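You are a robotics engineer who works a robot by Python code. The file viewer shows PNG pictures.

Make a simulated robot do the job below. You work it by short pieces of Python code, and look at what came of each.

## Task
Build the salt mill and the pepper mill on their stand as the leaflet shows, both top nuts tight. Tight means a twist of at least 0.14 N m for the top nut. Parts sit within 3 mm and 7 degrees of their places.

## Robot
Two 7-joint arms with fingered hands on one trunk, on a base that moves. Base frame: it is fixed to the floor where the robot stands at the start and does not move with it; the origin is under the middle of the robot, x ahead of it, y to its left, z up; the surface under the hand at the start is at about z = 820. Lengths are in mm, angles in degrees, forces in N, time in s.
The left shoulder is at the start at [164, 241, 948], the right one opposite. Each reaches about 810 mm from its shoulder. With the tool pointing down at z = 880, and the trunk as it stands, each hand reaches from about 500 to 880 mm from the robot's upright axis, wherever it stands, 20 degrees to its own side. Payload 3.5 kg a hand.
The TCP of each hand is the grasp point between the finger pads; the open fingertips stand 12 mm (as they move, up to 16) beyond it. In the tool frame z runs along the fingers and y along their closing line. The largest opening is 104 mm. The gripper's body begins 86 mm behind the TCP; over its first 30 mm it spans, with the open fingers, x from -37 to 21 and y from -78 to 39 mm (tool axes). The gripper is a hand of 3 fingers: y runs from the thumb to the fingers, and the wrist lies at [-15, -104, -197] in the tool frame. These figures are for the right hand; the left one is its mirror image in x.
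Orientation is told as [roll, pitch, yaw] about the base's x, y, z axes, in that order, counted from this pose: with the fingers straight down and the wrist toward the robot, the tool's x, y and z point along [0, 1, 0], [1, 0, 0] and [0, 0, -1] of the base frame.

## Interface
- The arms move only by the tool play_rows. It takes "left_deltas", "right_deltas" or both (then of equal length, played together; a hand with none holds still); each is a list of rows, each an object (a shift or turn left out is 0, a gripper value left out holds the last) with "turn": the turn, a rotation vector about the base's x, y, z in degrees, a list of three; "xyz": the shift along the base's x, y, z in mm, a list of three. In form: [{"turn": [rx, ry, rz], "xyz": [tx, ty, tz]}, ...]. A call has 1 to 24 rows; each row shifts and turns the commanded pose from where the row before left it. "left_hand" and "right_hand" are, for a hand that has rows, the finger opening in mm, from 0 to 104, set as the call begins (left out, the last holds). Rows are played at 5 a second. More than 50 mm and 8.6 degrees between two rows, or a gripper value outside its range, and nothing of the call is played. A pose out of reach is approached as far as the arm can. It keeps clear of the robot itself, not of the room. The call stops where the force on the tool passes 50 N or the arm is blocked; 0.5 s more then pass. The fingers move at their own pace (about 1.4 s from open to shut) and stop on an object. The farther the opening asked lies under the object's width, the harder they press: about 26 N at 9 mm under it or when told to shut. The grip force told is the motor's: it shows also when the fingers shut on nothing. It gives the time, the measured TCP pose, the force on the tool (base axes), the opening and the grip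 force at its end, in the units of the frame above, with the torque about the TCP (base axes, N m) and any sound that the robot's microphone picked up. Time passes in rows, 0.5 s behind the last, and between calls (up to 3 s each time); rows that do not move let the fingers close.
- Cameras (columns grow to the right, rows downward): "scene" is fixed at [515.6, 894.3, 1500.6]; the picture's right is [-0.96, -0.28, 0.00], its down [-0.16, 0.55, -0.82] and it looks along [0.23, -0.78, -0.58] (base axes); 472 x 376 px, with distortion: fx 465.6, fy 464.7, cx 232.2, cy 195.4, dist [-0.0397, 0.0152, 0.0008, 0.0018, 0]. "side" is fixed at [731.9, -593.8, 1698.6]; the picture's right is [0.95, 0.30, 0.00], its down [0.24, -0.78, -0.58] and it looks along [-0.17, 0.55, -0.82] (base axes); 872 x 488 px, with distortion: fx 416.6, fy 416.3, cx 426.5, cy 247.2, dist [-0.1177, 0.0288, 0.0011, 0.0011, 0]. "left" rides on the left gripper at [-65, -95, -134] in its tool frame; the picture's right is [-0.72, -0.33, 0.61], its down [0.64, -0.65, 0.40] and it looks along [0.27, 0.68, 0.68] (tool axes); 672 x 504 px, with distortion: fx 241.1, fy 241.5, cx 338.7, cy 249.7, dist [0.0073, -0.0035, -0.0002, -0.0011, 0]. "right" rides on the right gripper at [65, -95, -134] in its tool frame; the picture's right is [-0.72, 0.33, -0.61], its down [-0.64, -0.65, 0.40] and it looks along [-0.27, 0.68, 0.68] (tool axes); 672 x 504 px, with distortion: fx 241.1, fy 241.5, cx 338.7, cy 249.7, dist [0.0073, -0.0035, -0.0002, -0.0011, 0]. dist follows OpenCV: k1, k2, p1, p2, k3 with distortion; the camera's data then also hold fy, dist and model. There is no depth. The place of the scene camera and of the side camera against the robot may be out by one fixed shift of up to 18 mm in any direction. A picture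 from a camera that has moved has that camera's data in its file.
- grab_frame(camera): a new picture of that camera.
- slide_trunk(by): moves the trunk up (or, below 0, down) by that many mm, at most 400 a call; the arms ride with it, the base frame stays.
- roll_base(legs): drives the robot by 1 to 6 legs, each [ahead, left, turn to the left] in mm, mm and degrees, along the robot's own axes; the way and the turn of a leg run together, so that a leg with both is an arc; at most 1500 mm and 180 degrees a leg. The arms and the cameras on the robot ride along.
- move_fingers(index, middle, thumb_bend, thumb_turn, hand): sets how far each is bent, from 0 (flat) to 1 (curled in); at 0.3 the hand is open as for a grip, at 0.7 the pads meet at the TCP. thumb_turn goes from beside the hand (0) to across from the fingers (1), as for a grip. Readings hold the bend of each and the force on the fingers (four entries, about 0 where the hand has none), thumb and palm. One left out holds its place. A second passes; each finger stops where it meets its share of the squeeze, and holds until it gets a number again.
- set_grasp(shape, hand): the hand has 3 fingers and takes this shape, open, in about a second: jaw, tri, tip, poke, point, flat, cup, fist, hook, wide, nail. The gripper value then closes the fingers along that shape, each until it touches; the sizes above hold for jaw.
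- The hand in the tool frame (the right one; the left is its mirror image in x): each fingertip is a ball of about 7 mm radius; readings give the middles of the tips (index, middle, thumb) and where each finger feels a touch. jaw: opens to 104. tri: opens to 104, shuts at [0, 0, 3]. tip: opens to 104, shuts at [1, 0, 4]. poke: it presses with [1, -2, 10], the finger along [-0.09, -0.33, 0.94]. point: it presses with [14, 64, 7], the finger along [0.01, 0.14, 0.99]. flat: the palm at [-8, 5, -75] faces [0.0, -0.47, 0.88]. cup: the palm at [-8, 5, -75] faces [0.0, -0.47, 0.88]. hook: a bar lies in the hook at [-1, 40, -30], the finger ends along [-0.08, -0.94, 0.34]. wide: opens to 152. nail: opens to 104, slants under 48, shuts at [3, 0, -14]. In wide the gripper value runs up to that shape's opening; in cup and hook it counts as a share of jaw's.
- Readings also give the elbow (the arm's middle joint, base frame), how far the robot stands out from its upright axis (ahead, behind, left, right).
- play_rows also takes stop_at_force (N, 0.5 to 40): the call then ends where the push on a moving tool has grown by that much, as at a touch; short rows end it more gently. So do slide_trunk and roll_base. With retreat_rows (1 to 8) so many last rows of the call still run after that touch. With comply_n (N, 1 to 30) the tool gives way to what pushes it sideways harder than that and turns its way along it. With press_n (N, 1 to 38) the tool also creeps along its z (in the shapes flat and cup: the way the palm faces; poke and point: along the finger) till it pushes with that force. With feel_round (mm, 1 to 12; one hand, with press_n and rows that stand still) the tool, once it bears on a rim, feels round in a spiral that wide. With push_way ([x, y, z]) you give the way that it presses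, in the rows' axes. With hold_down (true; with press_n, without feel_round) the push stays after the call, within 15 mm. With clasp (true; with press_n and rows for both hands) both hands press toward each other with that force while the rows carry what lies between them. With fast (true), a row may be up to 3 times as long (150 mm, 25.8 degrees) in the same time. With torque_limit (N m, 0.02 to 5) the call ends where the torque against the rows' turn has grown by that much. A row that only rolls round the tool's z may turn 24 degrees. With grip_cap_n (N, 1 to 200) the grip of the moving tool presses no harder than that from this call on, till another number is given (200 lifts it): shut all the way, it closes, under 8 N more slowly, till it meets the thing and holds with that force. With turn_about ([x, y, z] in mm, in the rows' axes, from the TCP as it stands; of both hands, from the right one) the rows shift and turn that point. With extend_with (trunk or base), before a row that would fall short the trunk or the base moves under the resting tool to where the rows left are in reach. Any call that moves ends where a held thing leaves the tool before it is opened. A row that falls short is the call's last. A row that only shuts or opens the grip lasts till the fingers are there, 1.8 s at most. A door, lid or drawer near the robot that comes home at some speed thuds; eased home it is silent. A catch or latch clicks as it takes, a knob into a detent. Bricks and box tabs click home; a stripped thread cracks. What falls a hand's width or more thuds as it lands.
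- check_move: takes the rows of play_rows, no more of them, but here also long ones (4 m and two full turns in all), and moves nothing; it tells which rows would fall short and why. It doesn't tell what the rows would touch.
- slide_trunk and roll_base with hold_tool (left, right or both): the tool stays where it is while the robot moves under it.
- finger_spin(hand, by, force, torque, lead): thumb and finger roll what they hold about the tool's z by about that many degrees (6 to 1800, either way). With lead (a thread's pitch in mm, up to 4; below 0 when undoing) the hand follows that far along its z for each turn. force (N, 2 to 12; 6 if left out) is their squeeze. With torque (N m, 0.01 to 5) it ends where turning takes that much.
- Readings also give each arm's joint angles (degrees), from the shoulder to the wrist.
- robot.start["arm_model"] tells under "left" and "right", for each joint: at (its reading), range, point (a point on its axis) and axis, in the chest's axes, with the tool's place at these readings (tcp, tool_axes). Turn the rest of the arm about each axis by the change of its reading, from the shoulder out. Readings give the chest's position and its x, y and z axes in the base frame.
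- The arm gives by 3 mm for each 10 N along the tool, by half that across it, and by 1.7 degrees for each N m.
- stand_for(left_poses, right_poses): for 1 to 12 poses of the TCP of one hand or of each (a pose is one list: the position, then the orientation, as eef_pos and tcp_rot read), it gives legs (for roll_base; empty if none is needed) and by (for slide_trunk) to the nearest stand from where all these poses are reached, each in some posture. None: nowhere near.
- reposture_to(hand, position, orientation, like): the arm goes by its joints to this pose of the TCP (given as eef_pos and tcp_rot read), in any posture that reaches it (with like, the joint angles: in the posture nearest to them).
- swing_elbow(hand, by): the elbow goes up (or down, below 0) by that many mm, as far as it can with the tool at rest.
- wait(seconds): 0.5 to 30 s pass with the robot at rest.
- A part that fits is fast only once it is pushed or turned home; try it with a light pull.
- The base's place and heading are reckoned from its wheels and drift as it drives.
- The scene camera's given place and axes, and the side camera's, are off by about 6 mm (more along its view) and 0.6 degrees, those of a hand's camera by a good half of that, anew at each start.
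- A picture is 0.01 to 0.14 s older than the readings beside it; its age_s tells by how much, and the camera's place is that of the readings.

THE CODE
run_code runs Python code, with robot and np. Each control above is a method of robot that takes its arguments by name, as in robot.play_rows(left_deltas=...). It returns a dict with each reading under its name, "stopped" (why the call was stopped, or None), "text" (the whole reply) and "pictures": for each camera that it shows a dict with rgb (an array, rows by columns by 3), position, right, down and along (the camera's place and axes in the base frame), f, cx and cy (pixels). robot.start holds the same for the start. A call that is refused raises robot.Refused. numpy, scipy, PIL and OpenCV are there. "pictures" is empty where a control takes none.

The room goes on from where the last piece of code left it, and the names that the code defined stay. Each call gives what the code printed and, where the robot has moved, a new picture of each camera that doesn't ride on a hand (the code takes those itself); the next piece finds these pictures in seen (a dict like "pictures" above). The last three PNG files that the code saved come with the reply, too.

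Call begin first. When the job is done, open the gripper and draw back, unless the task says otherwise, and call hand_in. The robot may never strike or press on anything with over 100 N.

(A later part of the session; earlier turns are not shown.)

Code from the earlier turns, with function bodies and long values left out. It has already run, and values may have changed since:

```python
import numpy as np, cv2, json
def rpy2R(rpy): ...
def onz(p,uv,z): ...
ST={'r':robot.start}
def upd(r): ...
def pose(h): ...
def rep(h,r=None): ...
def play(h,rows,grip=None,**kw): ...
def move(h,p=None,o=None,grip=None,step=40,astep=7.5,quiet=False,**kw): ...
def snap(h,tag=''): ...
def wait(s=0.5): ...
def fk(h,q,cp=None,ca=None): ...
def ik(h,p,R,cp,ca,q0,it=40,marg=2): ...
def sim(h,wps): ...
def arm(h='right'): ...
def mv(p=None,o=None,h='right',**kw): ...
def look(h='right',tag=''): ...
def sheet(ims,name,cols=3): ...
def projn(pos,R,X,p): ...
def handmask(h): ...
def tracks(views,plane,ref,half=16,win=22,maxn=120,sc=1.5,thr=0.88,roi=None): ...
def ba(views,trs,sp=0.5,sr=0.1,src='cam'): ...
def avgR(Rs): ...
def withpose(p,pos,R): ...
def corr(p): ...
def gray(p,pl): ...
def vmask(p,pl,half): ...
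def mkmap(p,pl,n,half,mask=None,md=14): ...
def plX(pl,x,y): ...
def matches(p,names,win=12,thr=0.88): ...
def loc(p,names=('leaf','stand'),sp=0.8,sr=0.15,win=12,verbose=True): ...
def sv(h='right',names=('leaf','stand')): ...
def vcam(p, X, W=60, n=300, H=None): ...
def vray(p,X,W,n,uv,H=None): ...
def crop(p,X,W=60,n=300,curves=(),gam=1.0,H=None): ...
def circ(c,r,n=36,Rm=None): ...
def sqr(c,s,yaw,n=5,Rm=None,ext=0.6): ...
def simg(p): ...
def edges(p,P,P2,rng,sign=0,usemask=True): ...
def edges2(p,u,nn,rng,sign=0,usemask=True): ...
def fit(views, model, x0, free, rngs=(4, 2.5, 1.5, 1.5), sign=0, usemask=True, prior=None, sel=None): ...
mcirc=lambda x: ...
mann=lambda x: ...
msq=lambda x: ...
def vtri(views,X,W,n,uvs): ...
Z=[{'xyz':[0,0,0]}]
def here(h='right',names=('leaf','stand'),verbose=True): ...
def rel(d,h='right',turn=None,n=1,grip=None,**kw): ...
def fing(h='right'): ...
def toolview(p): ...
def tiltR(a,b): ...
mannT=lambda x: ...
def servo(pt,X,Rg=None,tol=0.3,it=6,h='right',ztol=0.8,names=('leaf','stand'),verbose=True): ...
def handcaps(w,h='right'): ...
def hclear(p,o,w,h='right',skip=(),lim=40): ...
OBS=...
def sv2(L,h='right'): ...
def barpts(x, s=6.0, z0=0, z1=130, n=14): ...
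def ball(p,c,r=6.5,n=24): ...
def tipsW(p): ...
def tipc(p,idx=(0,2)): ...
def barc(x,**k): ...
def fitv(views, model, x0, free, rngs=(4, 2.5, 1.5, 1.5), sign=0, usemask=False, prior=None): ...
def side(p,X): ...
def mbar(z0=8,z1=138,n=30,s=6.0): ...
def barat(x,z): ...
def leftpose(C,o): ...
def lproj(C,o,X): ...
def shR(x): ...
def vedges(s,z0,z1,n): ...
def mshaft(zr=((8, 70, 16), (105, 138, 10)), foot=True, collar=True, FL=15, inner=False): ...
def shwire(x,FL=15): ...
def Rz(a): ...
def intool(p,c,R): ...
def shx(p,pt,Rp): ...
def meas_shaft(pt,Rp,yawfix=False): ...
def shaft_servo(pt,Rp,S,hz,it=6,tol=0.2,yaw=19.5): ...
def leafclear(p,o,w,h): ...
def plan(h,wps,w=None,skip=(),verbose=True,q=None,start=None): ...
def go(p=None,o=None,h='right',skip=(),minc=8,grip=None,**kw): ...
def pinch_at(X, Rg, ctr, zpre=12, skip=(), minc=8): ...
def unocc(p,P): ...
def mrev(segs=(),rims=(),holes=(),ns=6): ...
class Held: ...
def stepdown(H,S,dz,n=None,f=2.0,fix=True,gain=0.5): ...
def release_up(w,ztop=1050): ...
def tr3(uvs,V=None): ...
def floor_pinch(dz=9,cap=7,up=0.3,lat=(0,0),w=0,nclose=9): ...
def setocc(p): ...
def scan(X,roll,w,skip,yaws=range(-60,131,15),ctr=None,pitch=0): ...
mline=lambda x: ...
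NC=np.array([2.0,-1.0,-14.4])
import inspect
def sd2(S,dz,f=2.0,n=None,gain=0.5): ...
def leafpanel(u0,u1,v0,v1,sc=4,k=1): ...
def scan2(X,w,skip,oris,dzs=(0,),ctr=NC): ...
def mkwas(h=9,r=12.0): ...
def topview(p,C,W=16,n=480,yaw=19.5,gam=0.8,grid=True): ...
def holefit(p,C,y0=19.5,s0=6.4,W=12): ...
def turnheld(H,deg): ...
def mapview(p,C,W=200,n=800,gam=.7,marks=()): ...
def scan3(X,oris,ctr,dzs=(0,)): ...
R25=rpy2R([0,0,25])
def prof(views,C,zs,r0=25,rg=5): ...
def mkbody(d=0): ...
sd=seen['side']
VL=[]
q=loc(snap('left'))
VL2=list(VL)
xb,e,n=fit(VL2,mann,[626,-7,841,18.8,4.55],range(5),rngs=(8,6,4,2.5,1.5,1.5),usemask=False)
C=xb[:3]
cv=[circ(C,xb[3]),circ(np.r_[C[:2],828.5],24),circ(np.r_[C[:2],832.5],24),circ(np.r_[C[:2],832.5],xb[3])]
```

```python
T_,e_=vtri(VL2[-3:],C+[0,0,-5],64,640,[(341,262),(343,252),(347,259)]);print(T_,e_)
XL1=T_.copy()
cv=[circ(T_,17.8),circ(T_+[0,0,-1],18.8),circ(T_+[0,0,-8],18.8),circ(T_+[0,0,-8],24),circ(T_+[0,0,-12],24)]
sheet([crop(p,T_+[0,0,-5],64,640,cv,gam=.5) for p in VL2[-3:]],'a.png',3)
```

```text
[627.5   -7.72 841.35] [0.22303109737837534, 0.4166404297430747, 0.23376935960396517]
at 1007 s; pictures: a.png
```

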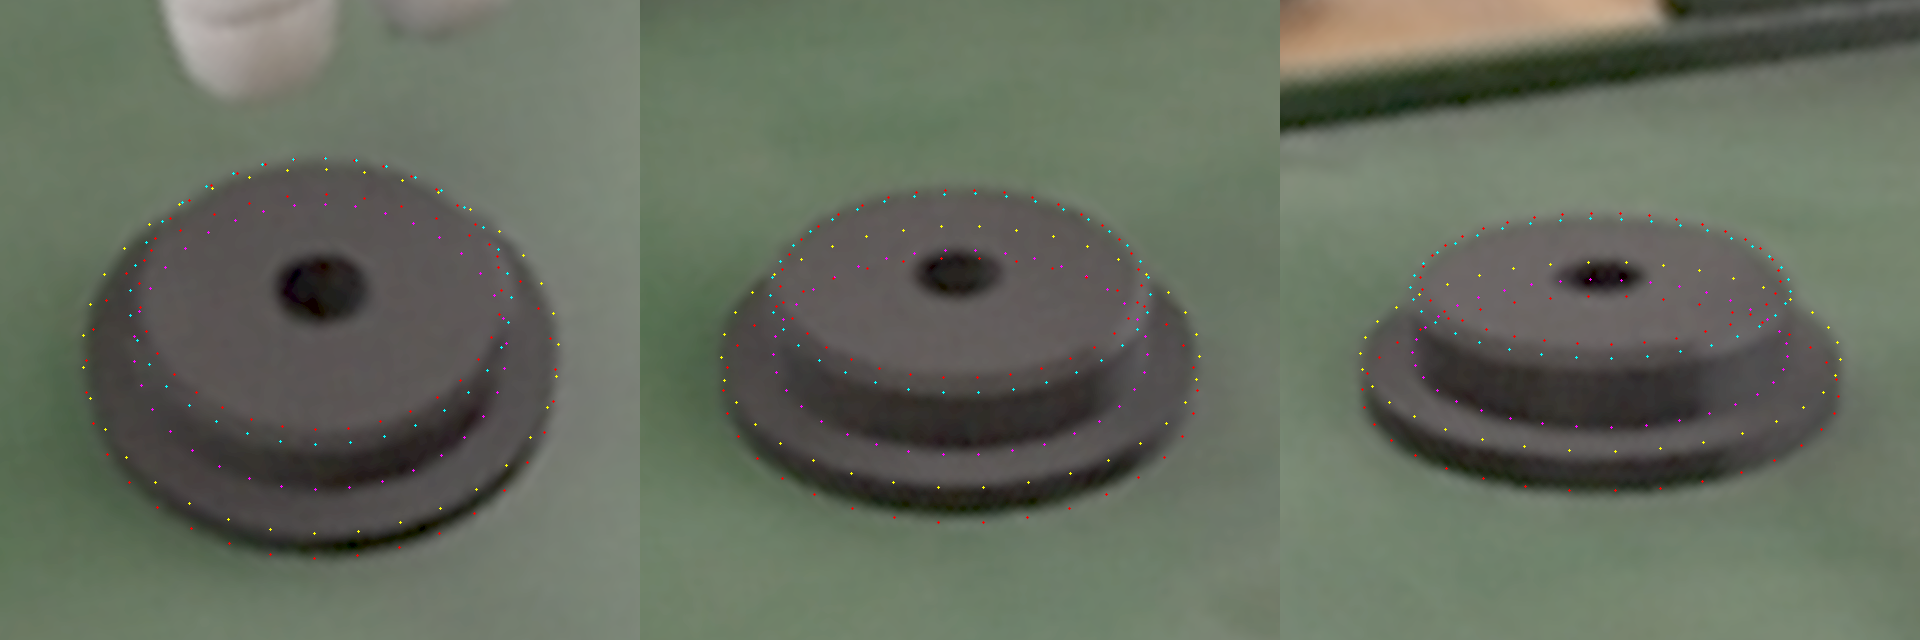

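```python
OBS['lid1']=(XL1[0],XL1[1],842,24)
def lowpts(P,R,w=40):
    out={}
    for nm,pt,r_ in (('cam',[65,-95,-134],24),('cam2',[60,-110,-160],24),('wrist',[-15,-104,-197],45),('body',[-8,-45,-125],32),('idxk',[2,50,-18],9),('thk',[2,-52,-15],10),('mid',[-11,25,-28],9)):
        out[nm]=int((P+R@np.array(pt,float))[2]-r_-829.5)
    return out
r=ST['r'];ca=np.array(r['chest axes']).T;cp=np.array(r['chest position'])
print('pick')
for yw in (-40,-20,0,20,40):
    R=rpy2R([40,-2,yw]);P=np.r_[XL1[:2],841.5]-R@NC;q,e=ik('right',P,R,cp,ca,r['right_joint angles'],80);print(yw,round(e),np.round(q),hclear(P,R,44,skip=('lid1',),lim=30),lowpts(P,R))
print('release')
for X_ in ([700,-60],[740,-80]):
  for yw in (20,40,60,80):
    R=rpy2R([-60,10,yw]);P=np.r_[X_,853.5]-R@NC;q,e=ik('right',P,R,cp,ca,r['right_joint angles'],80);print(X_,yw,round(e),np.round(q),np.round(fk('right',q)[2][3]),hclear(P,R,44,skip=('lid1',),lim=30),lowpts(P,R))
```

```text
pick
-40 0 [  3.  29. -26. 113. -16. -59. 106.] {} {'cam': 116, 'cam2': 132, 'wrist': 92, 'body': 56, 'idxk': 7, 'thk': 0, 'mid': 5}
-20 0 [ 21.  54. -51. 110.  -4. -41. 118.] {} {'cam': 116, 'cam2': 132, 'wrist': 92, 'body': 56, 'idxk': 7, 'thk': 0, 'mid': 5}
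0 0 [ 54.  62. -91. 102.  -8. -16. 131.] {} {'cam': 116, 'cam2': 132, 'wrist': 92, 'body': 56, 'idxk': 7, 'thk': 0, 'mid': 5}
20 0 [ 54.  60. -85.  89. -49.  14. 161.] {} {'cam': 116, 'cam2': 132, 'wrist': 92, 'body': 56, 'idxk': 7, 'thk': 0, 'mid': 5}
40 0 [ 49.  51. -68.  72. -51.  44. 145.] {} {'cam': 116, 'cam2': 132, 'wrist': 92, 'body': 56, 'idxk': 7, 'thk': 0, 'mid': 5}
release
[700, -60] 20 0 [  86.   23. -129.   86.   28.  -84.   57.] [ 503. -140. 1169.] {} {'cam': 21, 'cam2': 41, 'wrist': 101, 'body': 62, 'idxk': 7, 'thk': 23, 'mid': 28}
[700, -60] 40 0 [  87.   33. -131.   97.    9.  -74.   52.] [ 491. -191. 1175.] {} {'cam': 21, 'cam2': 41, 'wrist': 101, 'body': 62, 'idxk': 7, 'thk': 23, 'mid': 28}
[700, -60] 60 0 [  86.   44. -131.  102.  -10.  -58.   46.] [ 467. -243. 1177.] {} {'cam': 21, 'cam2': 41, 'wrist': 101, 'body': 62, 'idxk': 7, 'thk': 23, 'mid': 28}
[700, -60] 80 0 [  79.   56. -120.  100.  -29.  -33.   40.] [ 428. -291. 1165.] {} {'cam': 21, 'cam2': 41, 'wrist': 101, 'body': 62, 'idxk': 7, 'thk': 23, 'mid': 28}
[740, -80] 20 0 [  90.   20. -137.   77.   34.  -73.   58.] [ 509. -124. 1185.] {} {'cam': 21, 'cam2': 41, 'wrist': 101, 'body': 62, 'idxk': 7, 'thk': 23, 'mid': 28}
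[740, -80] 40 0 [  92.   30. -139.   89.   13.  -64.   56.] [ 499. -176. 1193.] {} {'cam': 21, 'cam2': 41, 'wrist': 101, 'body': 62, 'idxk': 7, 'thk': 23, 'mid': 28}
[740, -80] 60 0 [  92.   40. -139.   93.  -10.  -50.   54.] [ 480. -227. 1196.] {} {'cam': 21, 'cam2': 41, 'wrist': 101, 'body': 62, 'idxk': 7, 'thk': 23, 'mid': 28}
[740, -80] 80 0 [  26.   46.  -37.   90. -150.   23.  122.] [ 343. -276. 1034.] {} {'cam': 21, 'cam2': 41, 'wrist': 101, 'body': 62, 'idxk': 7, 'thk': 23, 'mid': 28}
at 1007 s; pictures: none, as the robot has not moved
```

```python
go([630,-40,930],[0,-10,40]);go([630,-20,930],[20,0,0])
upd(robot.set_grasp(shape='nail',hand='right'))
for w in (60,52,48,44,40,36):
    play('right',Z*4,w,grip_cap_n=200);fing()
play('right',Z*4,46);fing();print(ST['r']['right_joint angles'])
```

```text
go right [630.8, -43.0, 928.5] [0.3, -10.1, 39.7] F=[0.1, -0.4, 0.6] clr=46 elbow=[385.9, -339.3, 1232.6] w=69.2
go right [630.9, -17.8, 930.9] [20.2, 0.0, 0.0] F=[-0.2, 0.0, -0.4] clr=74 elbow=[402.0, -328.7, 1210.3] w=69.2
w 60.0 gf 0.1 ff [0.1, 0.1, 0.0, 0.0, 0.0, 0.0] tips [[0.0, 37.2, -4.5], [-9.5, -3.5, -46.3], [0.4, -37.9, -6.3]] []
w 52.8 gf 0.1 ff [0.0, 0.1, 0.1, 0.1, 0.0, 0.0] tips [[0.5, 32.4, -10.3], [-9.5, -3.5, -46.3], [0.2, -33.5, -12.0]] []
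w 48.4 gf 0.0 ff [0.0, 0.0, 0.0, 0.0, 0.0, 0.0] tips [[1.7, 31.2, -13.5], [-9.5, -3.5, -46.3], [0.3, -31.9, -13.9]] []
w 44.5 gf 0.1 ff [0.1, 0.0, 0.0, 0.0, 0.0, 0.0] tips [[0.7, 29.5, -14.0], [-9.5, -3.5, -46.3], [0.6, -30.4, -15.0]] []
w 40.9 gf 0.1 ff [0.0, 0.0, 0.0, 0.0, 0.0, 0.0] tips [[1.1, 27.4, -13.7], [-9.5, -3.5, -46.3], [1.8, -28.0, -15.1]] []
w 36.1 gf 0.1 ff [0.0, 0.0, 0.1, 0.1, 0.0, 0.0] tips [[2.2, 25.9, -13.5], [-9.5, -3.5, -46.3], [1.6, -25.6, -14.6]] []
w 45.1 gf 0.0 ff [0.0, 0.0, 0.0, 0.1, 0.0, 0.0] tips [[0.9, 29.9, -14.1], [-9.5, -3.5, -46.3], [1.2, -30.9, -14.5]] []
[89.8, 66.9, -108.5, 120.9, 35.6, -44.8, 95.7]
at 1023 s; pictures: scene, side
```

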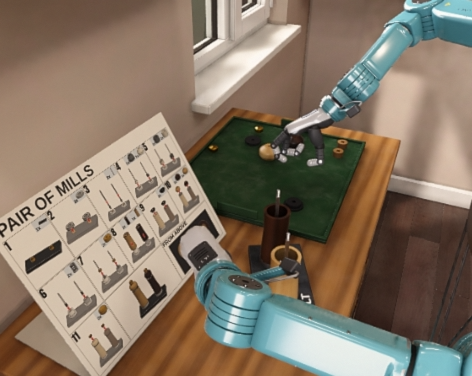

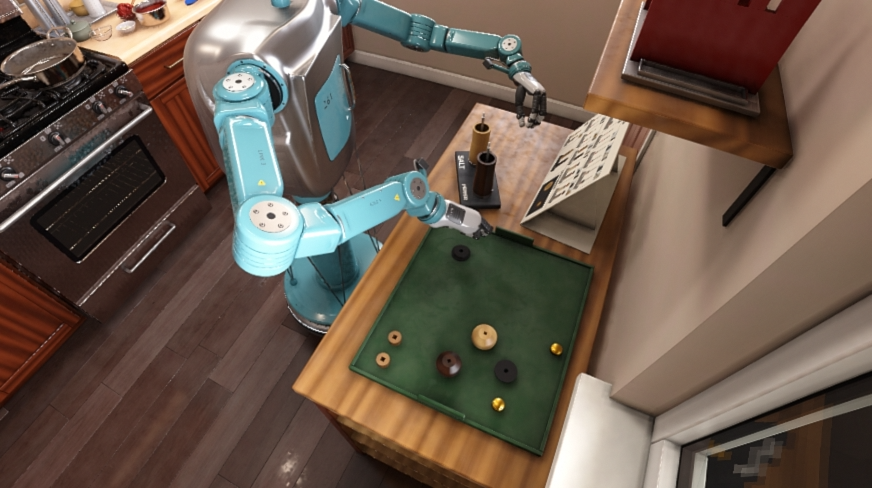

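```python
NB=np.array([1.5,-0.4,-14.3]);Rg=rpy2R([40,-2,-25])
go(np.r_[XL1[:2],890]-Rg@NB,Rg,skip=('lid1',),grip=43)
go(np.r_[XL1[:2],856]-Rg@NB,Rg,skip=('lid1',),step=8,stop_at_force=3)
p=here(verbose=False);setocc(p);fing()
MBO=mrev([],[(4.55,0,'in','r')])
x,e,n=fitv([p],MBO,np.r_[XL1,0,0,0],[0,1],rngs=(3,2,1.5));pc=p['tv']+p['Rv']@NB;print(x,e,n,pc)
cv=[circ(x[:3],4.55),circ(x[:3]+[0,0,-1],18.8),circ(x[:3]+[0,0,-8],24)]
sheet([crop(p,XL1,110,600,c,gam=.6) for c in ([],cv)],'a.png',3)
```

```text
go right [630.1, -1.9, 878.3] [39.9, -2.2, -24.9] F=[-0.6, 0.1, 0.2] clr=126 elbow=[393.3, -315.3, 1139.0] w=42.9
go right [631.2, 0.6, 843.4] [40.0, -1.5, -24.7] F=[-0.4, 0.8, 0.3] clr=100 elbow=[395.4, -307.0, 1124.7] w=42.9
w 42.9 gf 0.0 ff [0.1, 0.0, 0.0, 0.0, 0.0, 0.0] tips [[1.4, 28.9, -13.5], [-9.5, -3.5, -46.3], [0.7, -29.1, -15.5]] []
[627.29  -7.91 841.35   0.     0.     0.  ] 0.06 11 [627.14  -4.74 856.4 ]
at 1027 s; pictures: scene, side, a.png
```

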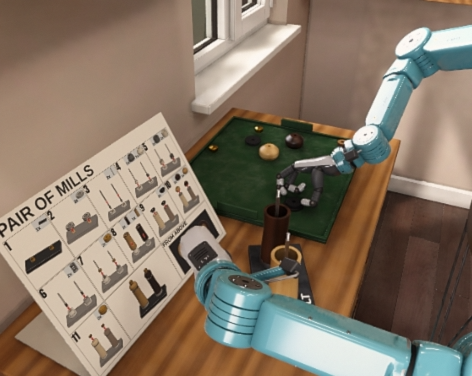

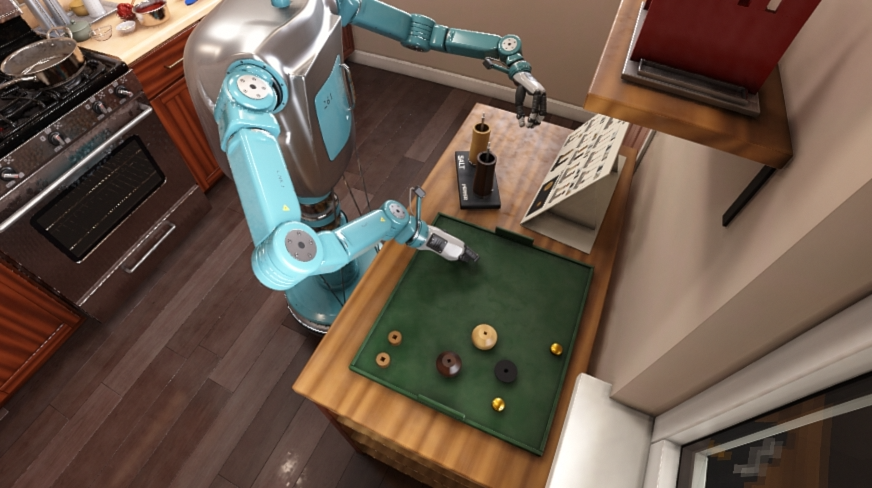

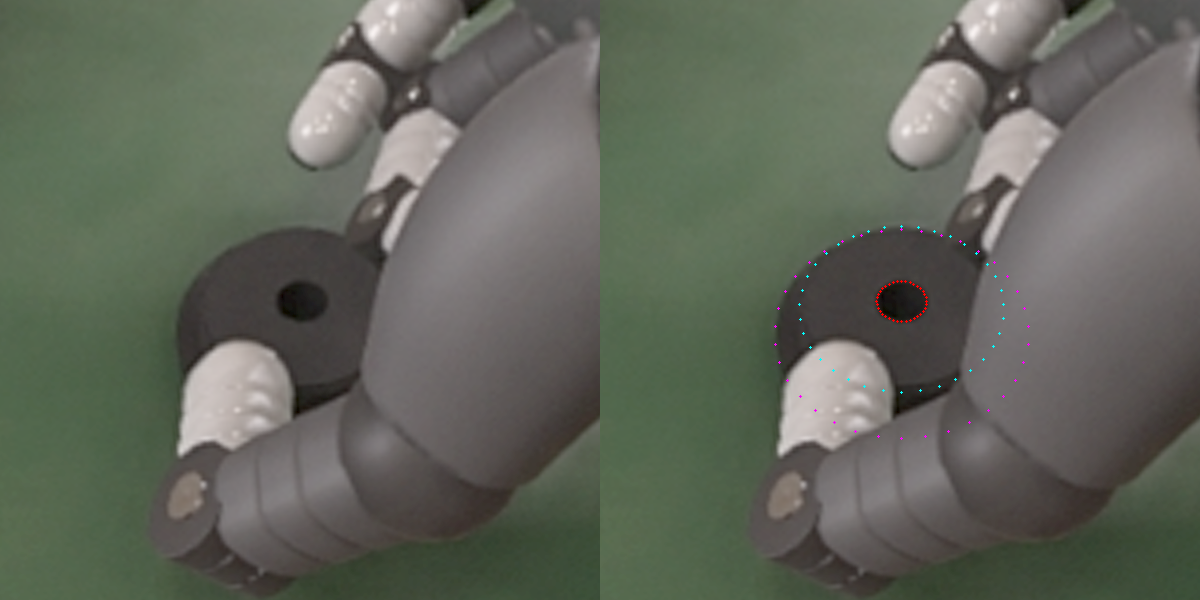

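```python
XL1[:2]=x[:2];tgt=XL1[:2]-1.3*np.array([0.42,0.906])
r=rel(np.r_[tgt-pc[:2],-6],n=4,stop_at_force=2.5)
p=here(verbose=False);pc=p['tv']+p['Rv']@NB;print(pc,r['stopped'])
r=rel(np.r_[(tgt-pc[:2])*0.7,840.5-pc[2]],n=8,stop_at_force=2.0);rep('right');fing()
p=here(verbose=False);pc=p['tv']+p['Rv']@NB;print(pc);setocc(p)
x,e,n=fitv([p],MBO,np.r_[XL1,0,0,0],[0,1],rngs=(3,2,1.5));print(x)
sheet([crop(p,XL1,110,600,c,gam=.6) for c in ([],cv)],'a.png',3)
```

```text
[627.    -9.59 850.59] None
t=1031.0 right pos=[630.7, -3.9, 828.3] rot=[40.0, -1.5, -24.7] F=[0.6, -0.6, 0.8] T=[0.0, -0.03, 0.0] w=42.9 gf=0.0 stop=stopped in row 8 (right hand): the force on the tool changed by as much as was asked; the commanded pose now lies on the row's line, as far along as the tool got
w 42.9 gf 0.0 ff [0.1, 0.2, 0.1, 0.0, 0.2, 0.0] tips [[1.4, 28.9, -13.5], [-9.5, -3.5, -46.3], [0.7, -29.1, -15.5]] []
[627.77  -8.91 841.66]
[627.26  -6.96 841.35   0.     0.     0.  ]
at 1031 s; pictures: scene, side, a.png
```

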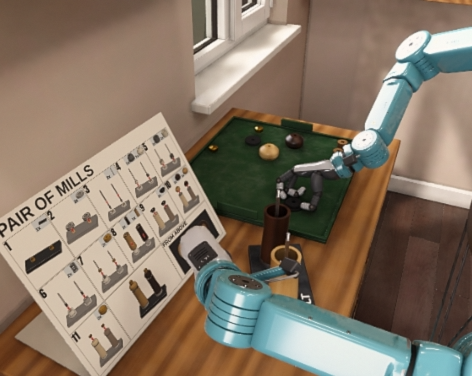

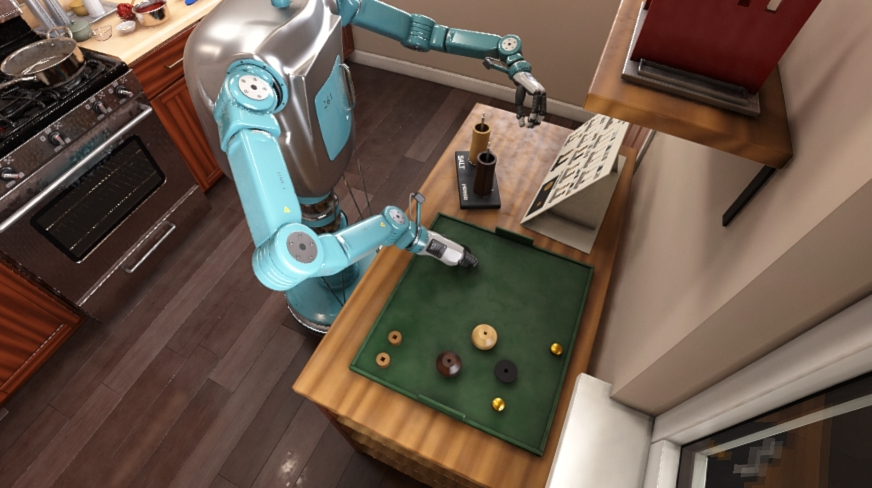

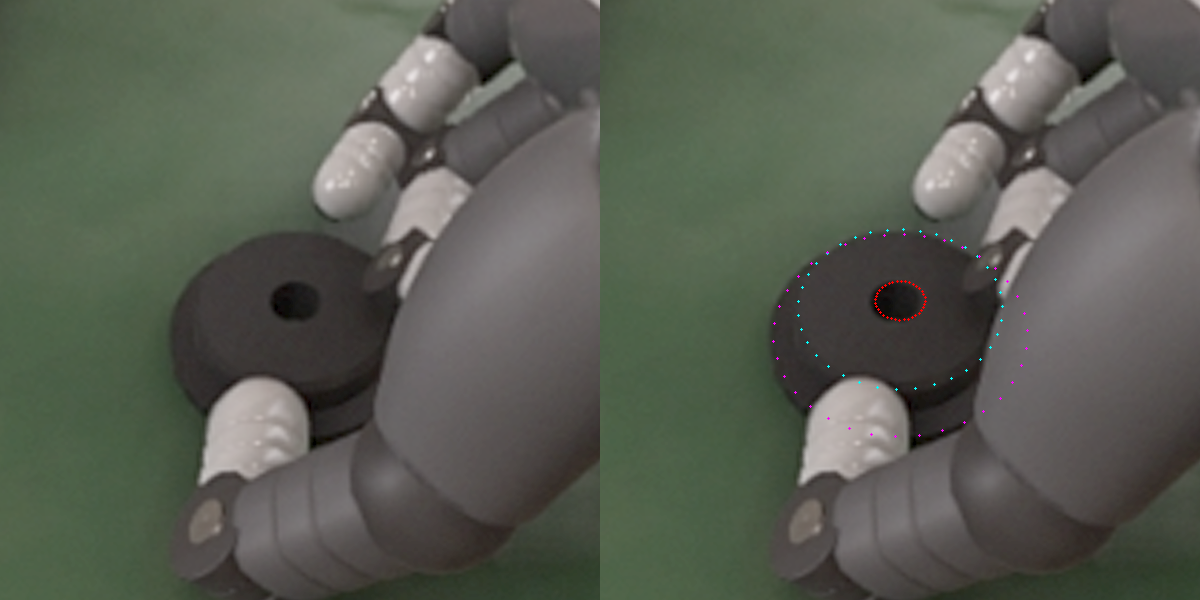

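```python
rel([-0.3,0.6,0])
play('right',Z*10,0,grip_cap_n=6);fing()
pa=here(verbose=False);setocc(pa)
xa,e,n=fitv([pa],MBO,x,[0,1],rngs=(3,2,1.5));print(xa,e,n)
rel([0,0,12],n=5);fing();pb=here(verbose=False)
wait(6);fing();pc_=here(verbose=False)
sheet([crop(q_,q_['tv']+q_['Rv']@NB,90,600,gam=.6) for q_ in (pa,pb,pc_)],'a.png',3)
```

```text
w 32.6 gf 3.1 ff [4.5, 0.0, 0.0, 0.0, 4.0, 0.0] tips [[1.7, 22.9, -13.9], [-9.4, -2.9, -54.2], [2.2, -25.2, -14.3]] ['right_touch: [[-0.1, 18.8, -10.5], -, [-0.4, -19.2, -9.1]]']
[628.71  -6.34 841.35   0.     0.     0.  ] 0.05 20
w 32.2 gf 2.6 ff [2.5, 0.1, 0.1, 0.0, 2.5, 0.0] tips [[1.7, 22.4, -13.0], [-9.4, -2.9, -54.2], [2.2, -25.2, -14.3]] ['right_touch: [[1.0, 19.7, -7.8], -, [0.1, -19.0, -8.6]]']
w 32.6 gf 2.4 ff [2.6, 0.0, 0.1, 0.0, 2.5, 0.0] tips [[2.3, 22.8, -13.8], [-9.0, -3.1, -52.6], [2.2, -25.2, -14.3]] ['right_touch: [[-0.2, 19.3, -8.2], -, [0.0, -19.1, -8.6]]']
at 1044 s; pictures: scene, side, a.png
```

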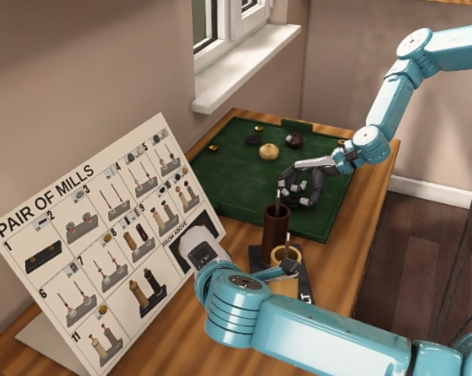

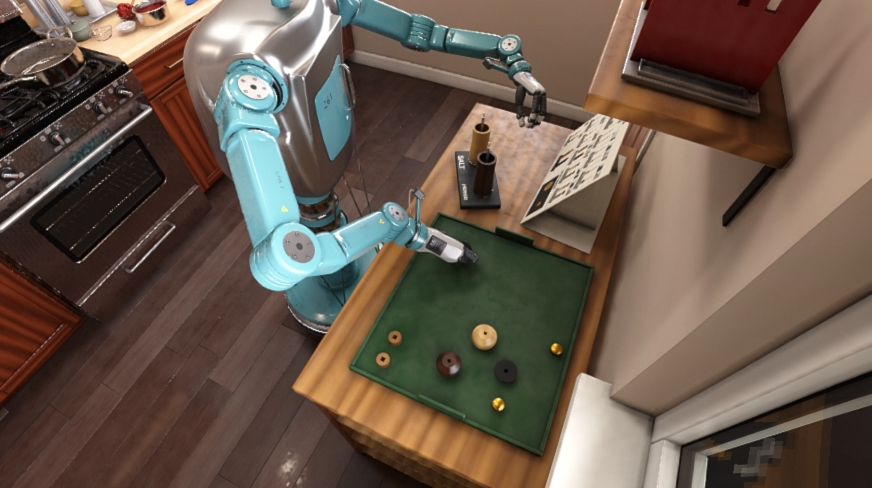

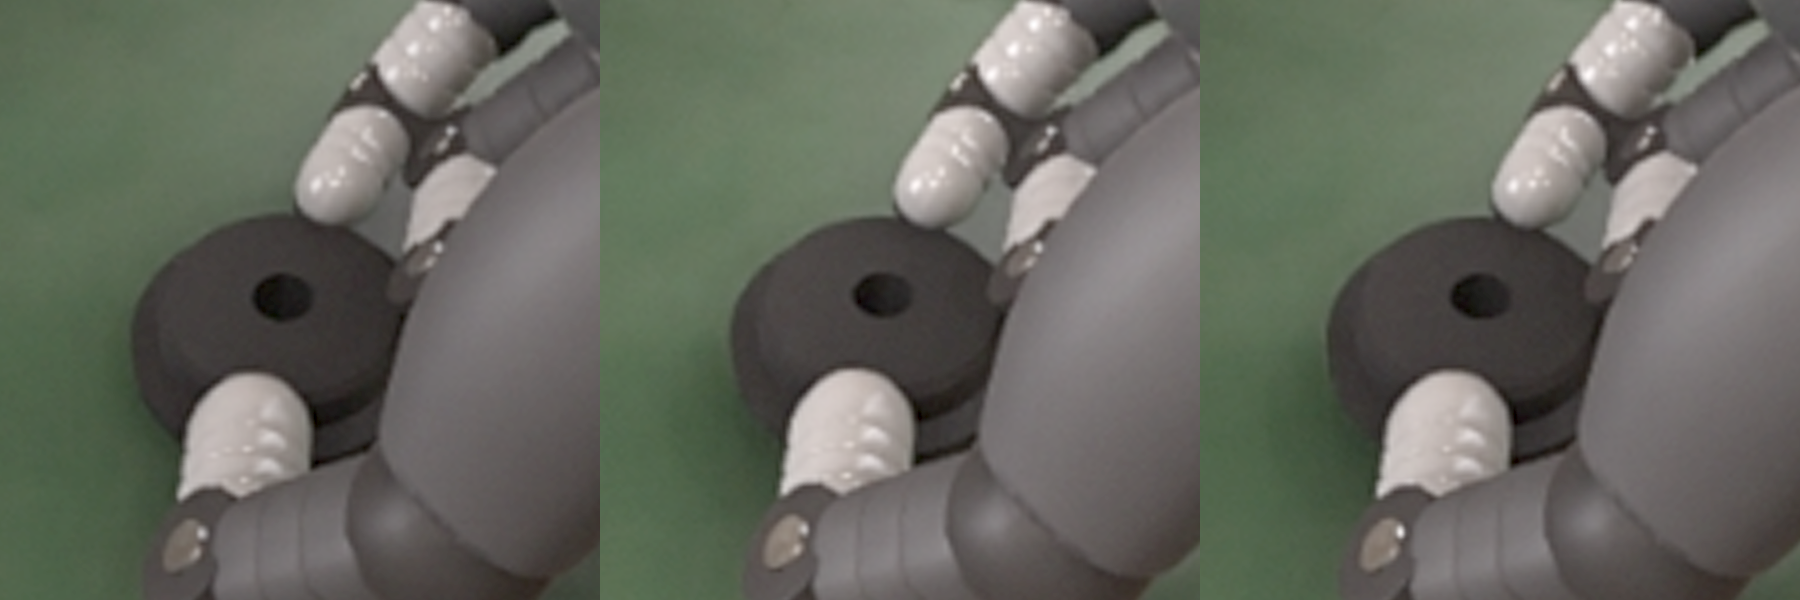

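```python
OBS.pop('lid1',None)
LP,LR=intool(pc_,np.r_[xa[:2],841.35]+(pc_['tv']-pa['tv']),np.eye(3))   # boss end centre, axes
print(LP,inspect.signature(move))
def lidpts(P,R):
    t=np.linspace(0,2*np.pi,48,endpoint=False);E=np.c_[np.cos(t),np.sin(t),0*t]
    L=np.vstack([E*18.8+[0,0,-1],E*24+[0,0,-8],E*24+[0,0,-11.5]]);return P+(LP+L@LR.T)@R.T
way=[([640,-20],[30,-2,-15]),([660,-35],[10,0,0]),([680,-50],[-10,2,18]),([695,-60],[-30,5,35]),([705,-65],[-48,8,48]),([705,-65],[-60,10,52])]
for xy,o in way:
    R=rpy2R(o);P=np.r_[xy,0]-R@NB;P[2]+=829.5+14-lidpts(P,R)[:,2].min()
    lp=lowpts(P,R);print(o,np.round(P),lp,'n',np.round(R@LR[:,2],2))
    assert min(lp.values())>8
    go(P,R,step=10,astep=4);fing()
p=here(verbose=False);q=loc(snap('left'),verbose=False)
L=lidpts(p['tv'],p['Rv']);print(L[:,2].min())
sheet([crop(p,L.mean(0),100,600,c,gam=.6) for c in ([],[L])]+[p['rgb']],'a.png',3) if False else sheet([crop(p,L.mean(0),100,500,c,gam=.6) for c in ([],[L])]+[cv2.resize(p['rgb'],(640,480))],'a.png',3)
```

```text
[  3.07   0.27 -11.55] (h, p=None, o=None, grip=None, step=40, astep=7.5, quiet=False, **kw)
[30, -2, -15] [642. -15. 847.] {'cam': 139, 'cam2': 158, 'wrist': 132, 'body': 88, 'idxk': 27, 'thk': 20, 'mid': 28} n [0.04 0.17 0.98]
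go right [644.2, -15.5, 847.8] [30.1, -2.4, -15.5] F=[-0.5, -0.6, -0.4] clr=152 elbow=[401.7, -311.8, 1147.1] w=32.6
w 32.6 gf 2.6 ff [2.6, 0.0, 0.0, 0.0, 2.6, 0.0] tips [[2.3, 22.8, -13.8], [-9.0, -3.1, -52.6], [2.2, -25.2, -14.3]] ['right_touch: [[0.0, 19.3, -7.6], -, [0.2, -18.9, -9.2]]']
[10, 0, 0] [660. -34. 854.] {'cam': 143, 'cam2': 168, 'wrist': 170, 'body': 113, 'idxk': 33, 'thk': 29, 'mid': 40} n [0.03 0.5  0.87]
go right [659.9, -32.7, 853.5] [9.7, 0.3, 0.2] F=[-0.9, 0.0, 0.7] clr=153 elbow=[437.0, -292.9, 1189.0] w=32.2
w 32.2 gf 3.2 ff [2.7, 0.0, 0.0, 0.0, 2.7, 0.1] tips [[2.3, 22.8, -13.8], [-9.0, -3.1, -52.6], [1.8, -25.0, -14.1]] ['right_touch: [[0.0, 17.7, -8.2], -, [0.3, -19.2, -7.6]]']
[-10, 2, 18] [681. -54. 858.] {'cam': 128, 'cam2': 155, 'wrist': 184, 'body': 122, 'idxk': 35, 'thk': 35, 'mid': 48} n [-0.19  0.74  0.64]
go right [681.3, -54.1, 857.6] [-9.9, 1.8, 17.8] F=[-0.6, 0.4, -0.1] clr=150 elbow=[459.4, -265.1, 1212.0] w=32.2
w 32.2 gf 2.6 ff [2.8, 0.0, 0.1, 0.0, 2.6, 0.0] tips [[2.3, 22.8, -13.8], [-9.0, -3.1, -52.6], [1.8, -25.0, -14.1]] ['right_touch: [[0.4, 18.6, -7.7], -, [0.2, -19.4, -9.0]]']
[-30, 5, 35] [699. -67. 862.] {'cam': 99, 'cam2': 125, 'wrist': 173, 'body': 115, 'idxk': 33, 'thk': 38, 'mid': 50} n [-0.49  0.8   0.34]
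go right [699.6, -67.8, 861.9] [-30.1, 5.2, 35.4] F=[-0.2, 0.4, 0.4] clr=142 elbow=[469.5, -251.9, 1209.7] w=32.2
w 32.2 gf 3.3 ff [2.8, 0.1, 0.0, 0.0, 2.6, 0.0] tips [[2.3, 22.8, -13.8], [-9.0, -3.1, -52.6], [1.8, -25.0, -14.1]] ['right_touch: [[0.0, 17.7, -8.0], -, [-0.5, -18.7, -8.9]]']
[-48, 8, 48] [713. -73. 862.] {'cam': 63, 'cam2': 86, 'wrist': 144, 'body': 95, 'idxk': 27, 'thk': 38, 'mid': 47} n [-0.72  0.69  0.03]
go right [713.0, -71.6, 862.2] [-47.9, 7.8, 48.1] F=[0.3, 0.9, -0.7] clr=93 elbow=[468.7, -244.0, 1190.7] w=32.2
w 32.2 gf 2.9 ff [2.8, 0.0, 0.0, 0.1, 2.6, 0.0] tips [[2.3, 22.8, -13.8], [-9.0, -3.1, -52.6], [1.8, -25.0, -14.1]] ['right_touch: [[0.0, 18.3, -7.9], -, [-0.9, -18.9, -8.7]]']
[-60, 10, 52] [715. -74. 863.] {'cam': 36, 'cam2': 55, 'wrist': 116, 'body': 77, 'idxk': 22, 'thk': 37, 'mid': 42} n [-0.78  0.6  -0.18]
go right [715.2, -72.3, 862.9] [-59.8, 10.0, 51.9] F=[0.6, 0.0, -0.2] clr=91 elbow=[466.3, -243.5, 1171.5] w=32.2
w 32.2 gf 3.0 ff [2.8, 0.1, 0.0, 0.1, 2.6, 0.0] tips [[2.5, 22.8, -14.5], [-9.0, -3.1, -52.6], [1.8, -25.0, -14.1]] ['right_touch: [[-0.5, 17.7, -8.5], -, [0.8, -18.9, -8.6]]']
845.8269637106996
at 1054 s; pictures: scene, side, a.png
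```

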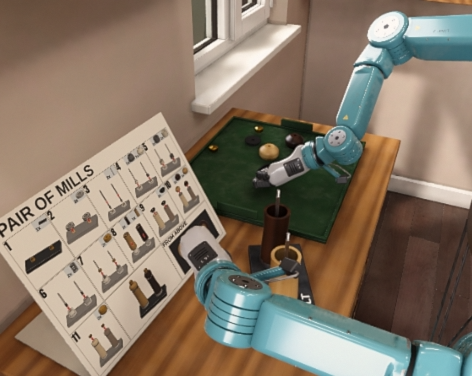

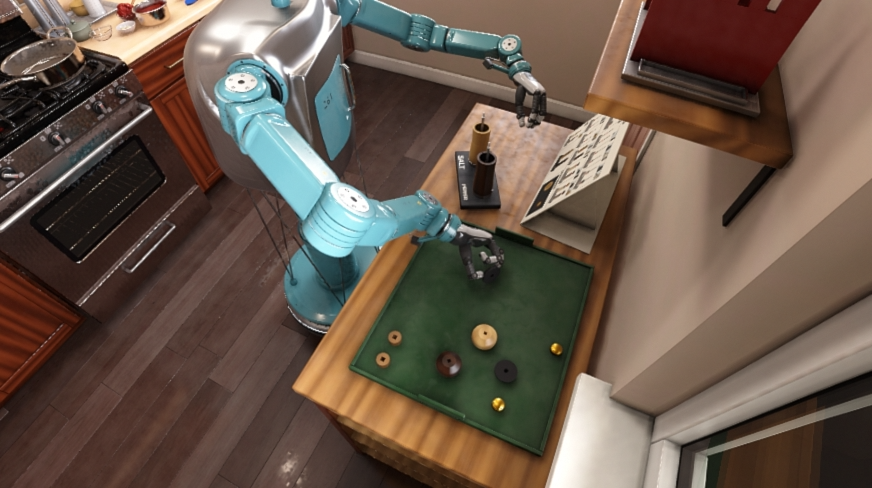

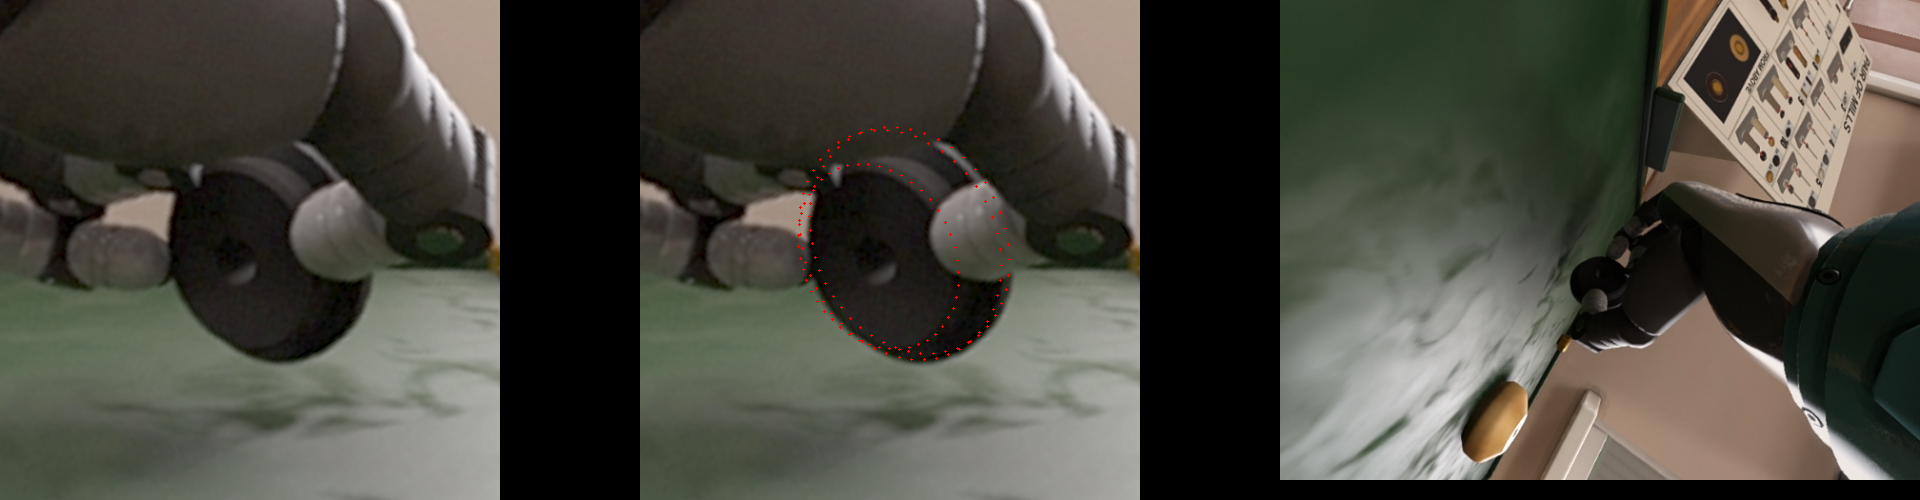

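```python
R=rpy2R([-62,10,52]);p0_,R0_=pose('right')
go(p0_+R0_@NB-R@NB+[0,0,-10],R,step=5,astep=2,stop_at_force=2.5)
p=here(verbose=False);h_=lidpts(p['tv'],p['Rv'])[:,2].min()-829.5;print('gap',h_,lowpts(p['tv'],p['Rv']))
r=rel([0,0,-h_-0.5],n=6,stop_at_force=1.5);rep('right');fing()
r=rel([-3.1,2.4,-1.0],n=4,stop_at_force=3);rep('right');fing()
p1=here(verbose=False);C=lidpts(p1['tv'],p1['Rv']).mean(0)
sheet([crop(p1,C,100,500,c,gam=.6) for c in ([],[lidpts(p1['tv'],p1['Rv'])])],'a.png',3)
```

```text
go right [716.1, -74.5, 854.3] [-62.4, 10.0, 51.9] F=[0.2, -0.5, -0.2] clr=92 elbow=[466.6, -238.2, 1162.3] w=32.2
gap 7.648971068625315 {'cam': 23, 'cam2': 42, 'wrist': 102, 'body': 66, 'idxk': 15, 'thk': 30, 'mid': 35}
t=1057.1 right pos=[714.5, -73.3, 846.8] rot=[-62.4, 9.9, 51.9] F=[-0.3, -0.3, -0.3] T=[0.0, 0.02, 0.0] w=32.2 gf=3.6 stop=stopped in row 6 (right hand): the force on the tool changed by as much as was asked; the commanded pose now lies on the row's line, as far along as the tool got
w 32.2 gf 3.6 ff [2.9, 0.0, 0.1, 0.0, 2.7, 0.0] tips [[2.3, 22.9, -14.4], [-9.0, -3.1, -52.6], [1.6, -25.2, -14.5]] ['right_touch: [[-0.2, 18.0, -7.9], -, [-0.1, -19.0, -8.9]]']
t=1058.4 right pos=[711.2, -71.4, 846.5] rot=[-62.4, 9.9, 51.8] F=[0.3, 1.0, 1.1] T=[-0.01, 0.02, -0.03] w=32.2 gf=3.3 stop=None
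w 32.2 gf 3.3 ff [2.9, 0.1, 0.0, 0.0, 3.4, 0.1] tips [[2.3, 22.9, -14.4], [-9.0, -3.1, -52.6], [1.6, -25.2, -14.5]] ['right_touch: [[-0.5, 17.3, -7.7], -, [-1.3, -18.9, -8.0]]']
at 1059 s; pictures: scene, side, a.png
```

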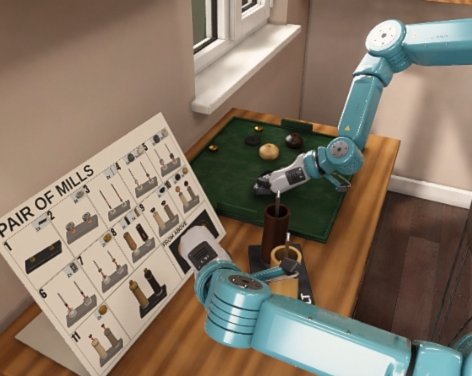

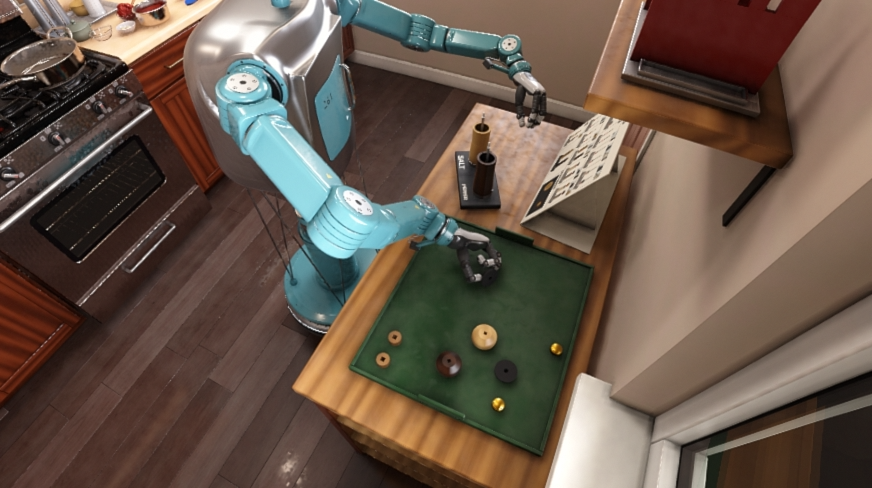

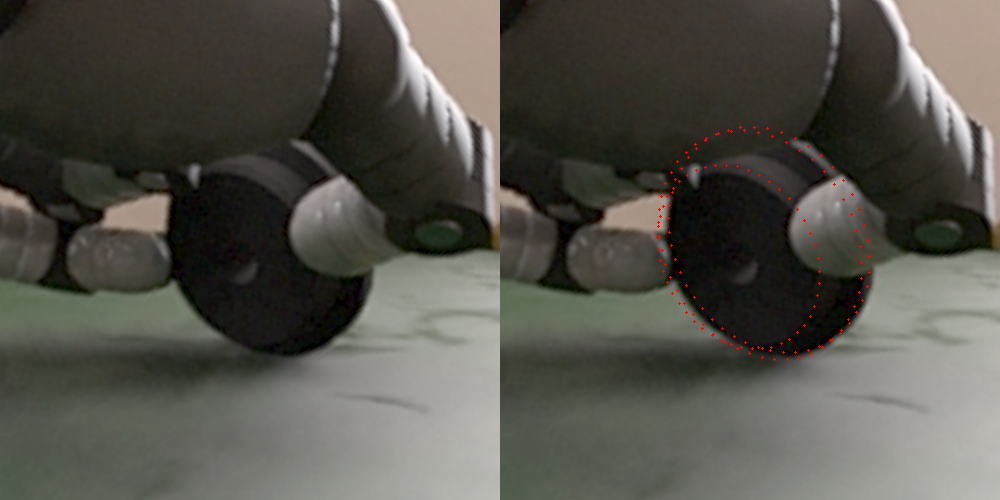

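```python
play('right',Z*7,64,grip_cap_n=200);fing();print([l for l in ST['r']['text'].split('\n') if 'heard' in l])
p2=here(verbose=False)
sheet([crop(p2,C+[-10,8,-8],130,600,gam=.6),p2['rgb']],'a.png',3)
```

```text
w 64.1 gf 0.1 ff [0.0, 0.1, 0.0, 0.1, 0.1, 0.0] tips [[0.0, 38.8, -1.9], [-9.7, -4.0, -47.3], [0.1, -40.5, -3.5]] []
[]
at 1062 s; pictures: scene, side, a.png
```

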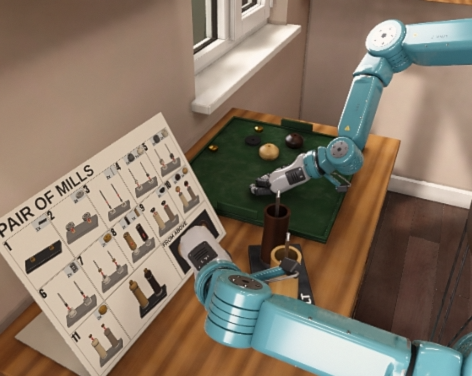

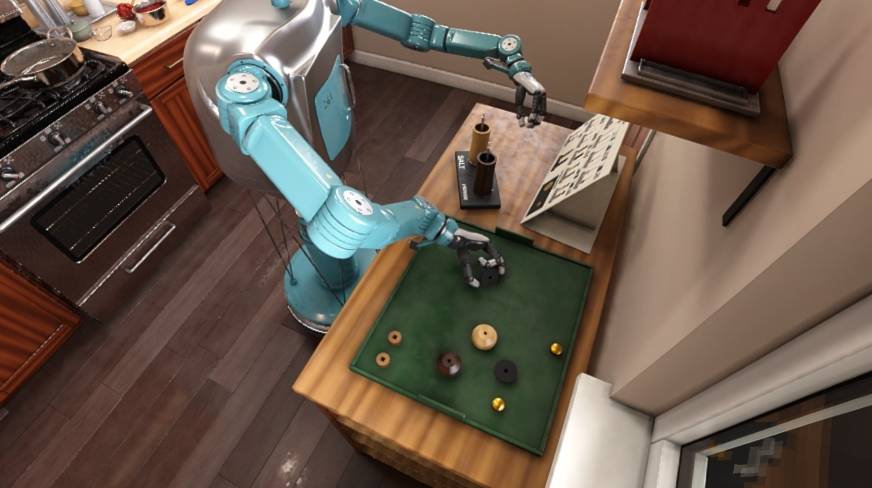

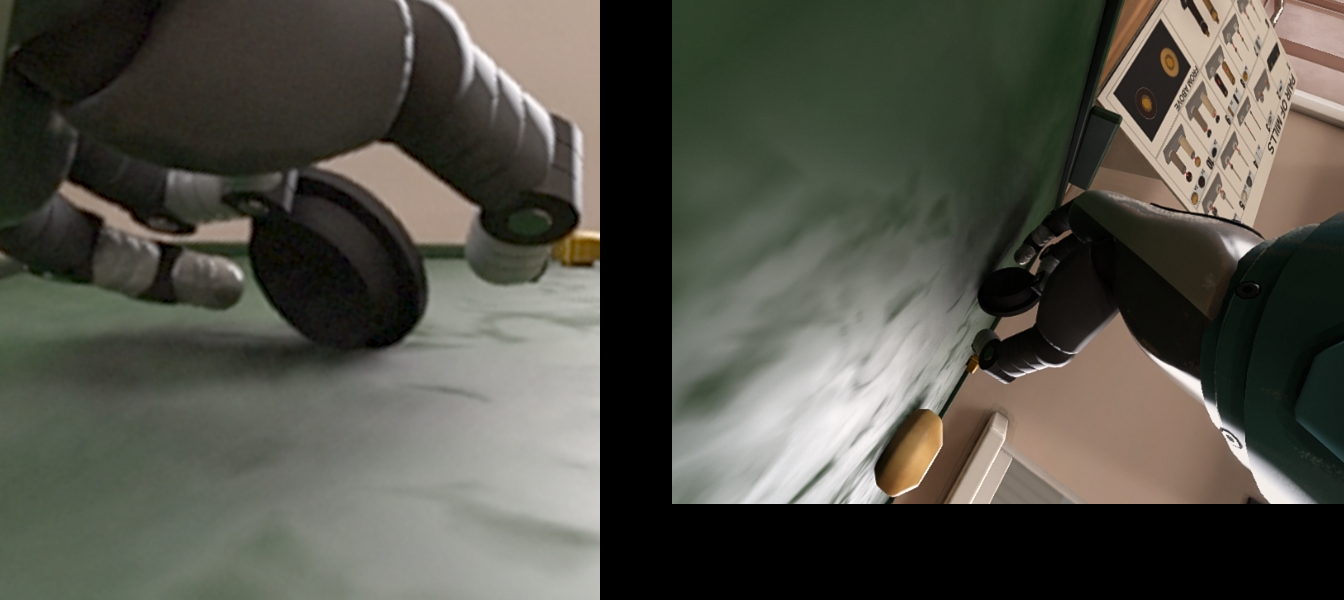

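```python
r=rel([-15.6,12,1],n=10,stop_at_force=3);rep('right');print([l for l in ST['r']['text'].split('\n') if 'heard' in l])
p2=here(verbose=False)
sheet([crop(p2,C+[-10,8,-8],130,600,gam=.6),p2['rgb']],'a.png',3)
```

```text
t=1064.4 right pos=[697.0, -60.1, 848.7] rot=[-62.4, 9.9, 51.9] F=[-0.4, -1.4, -0.1] T=[0.04, -0.01, 0.0] w=64.1 gf=0.0 stop=None
[]
at 1065 s; pictures: scene, side, a.png
```

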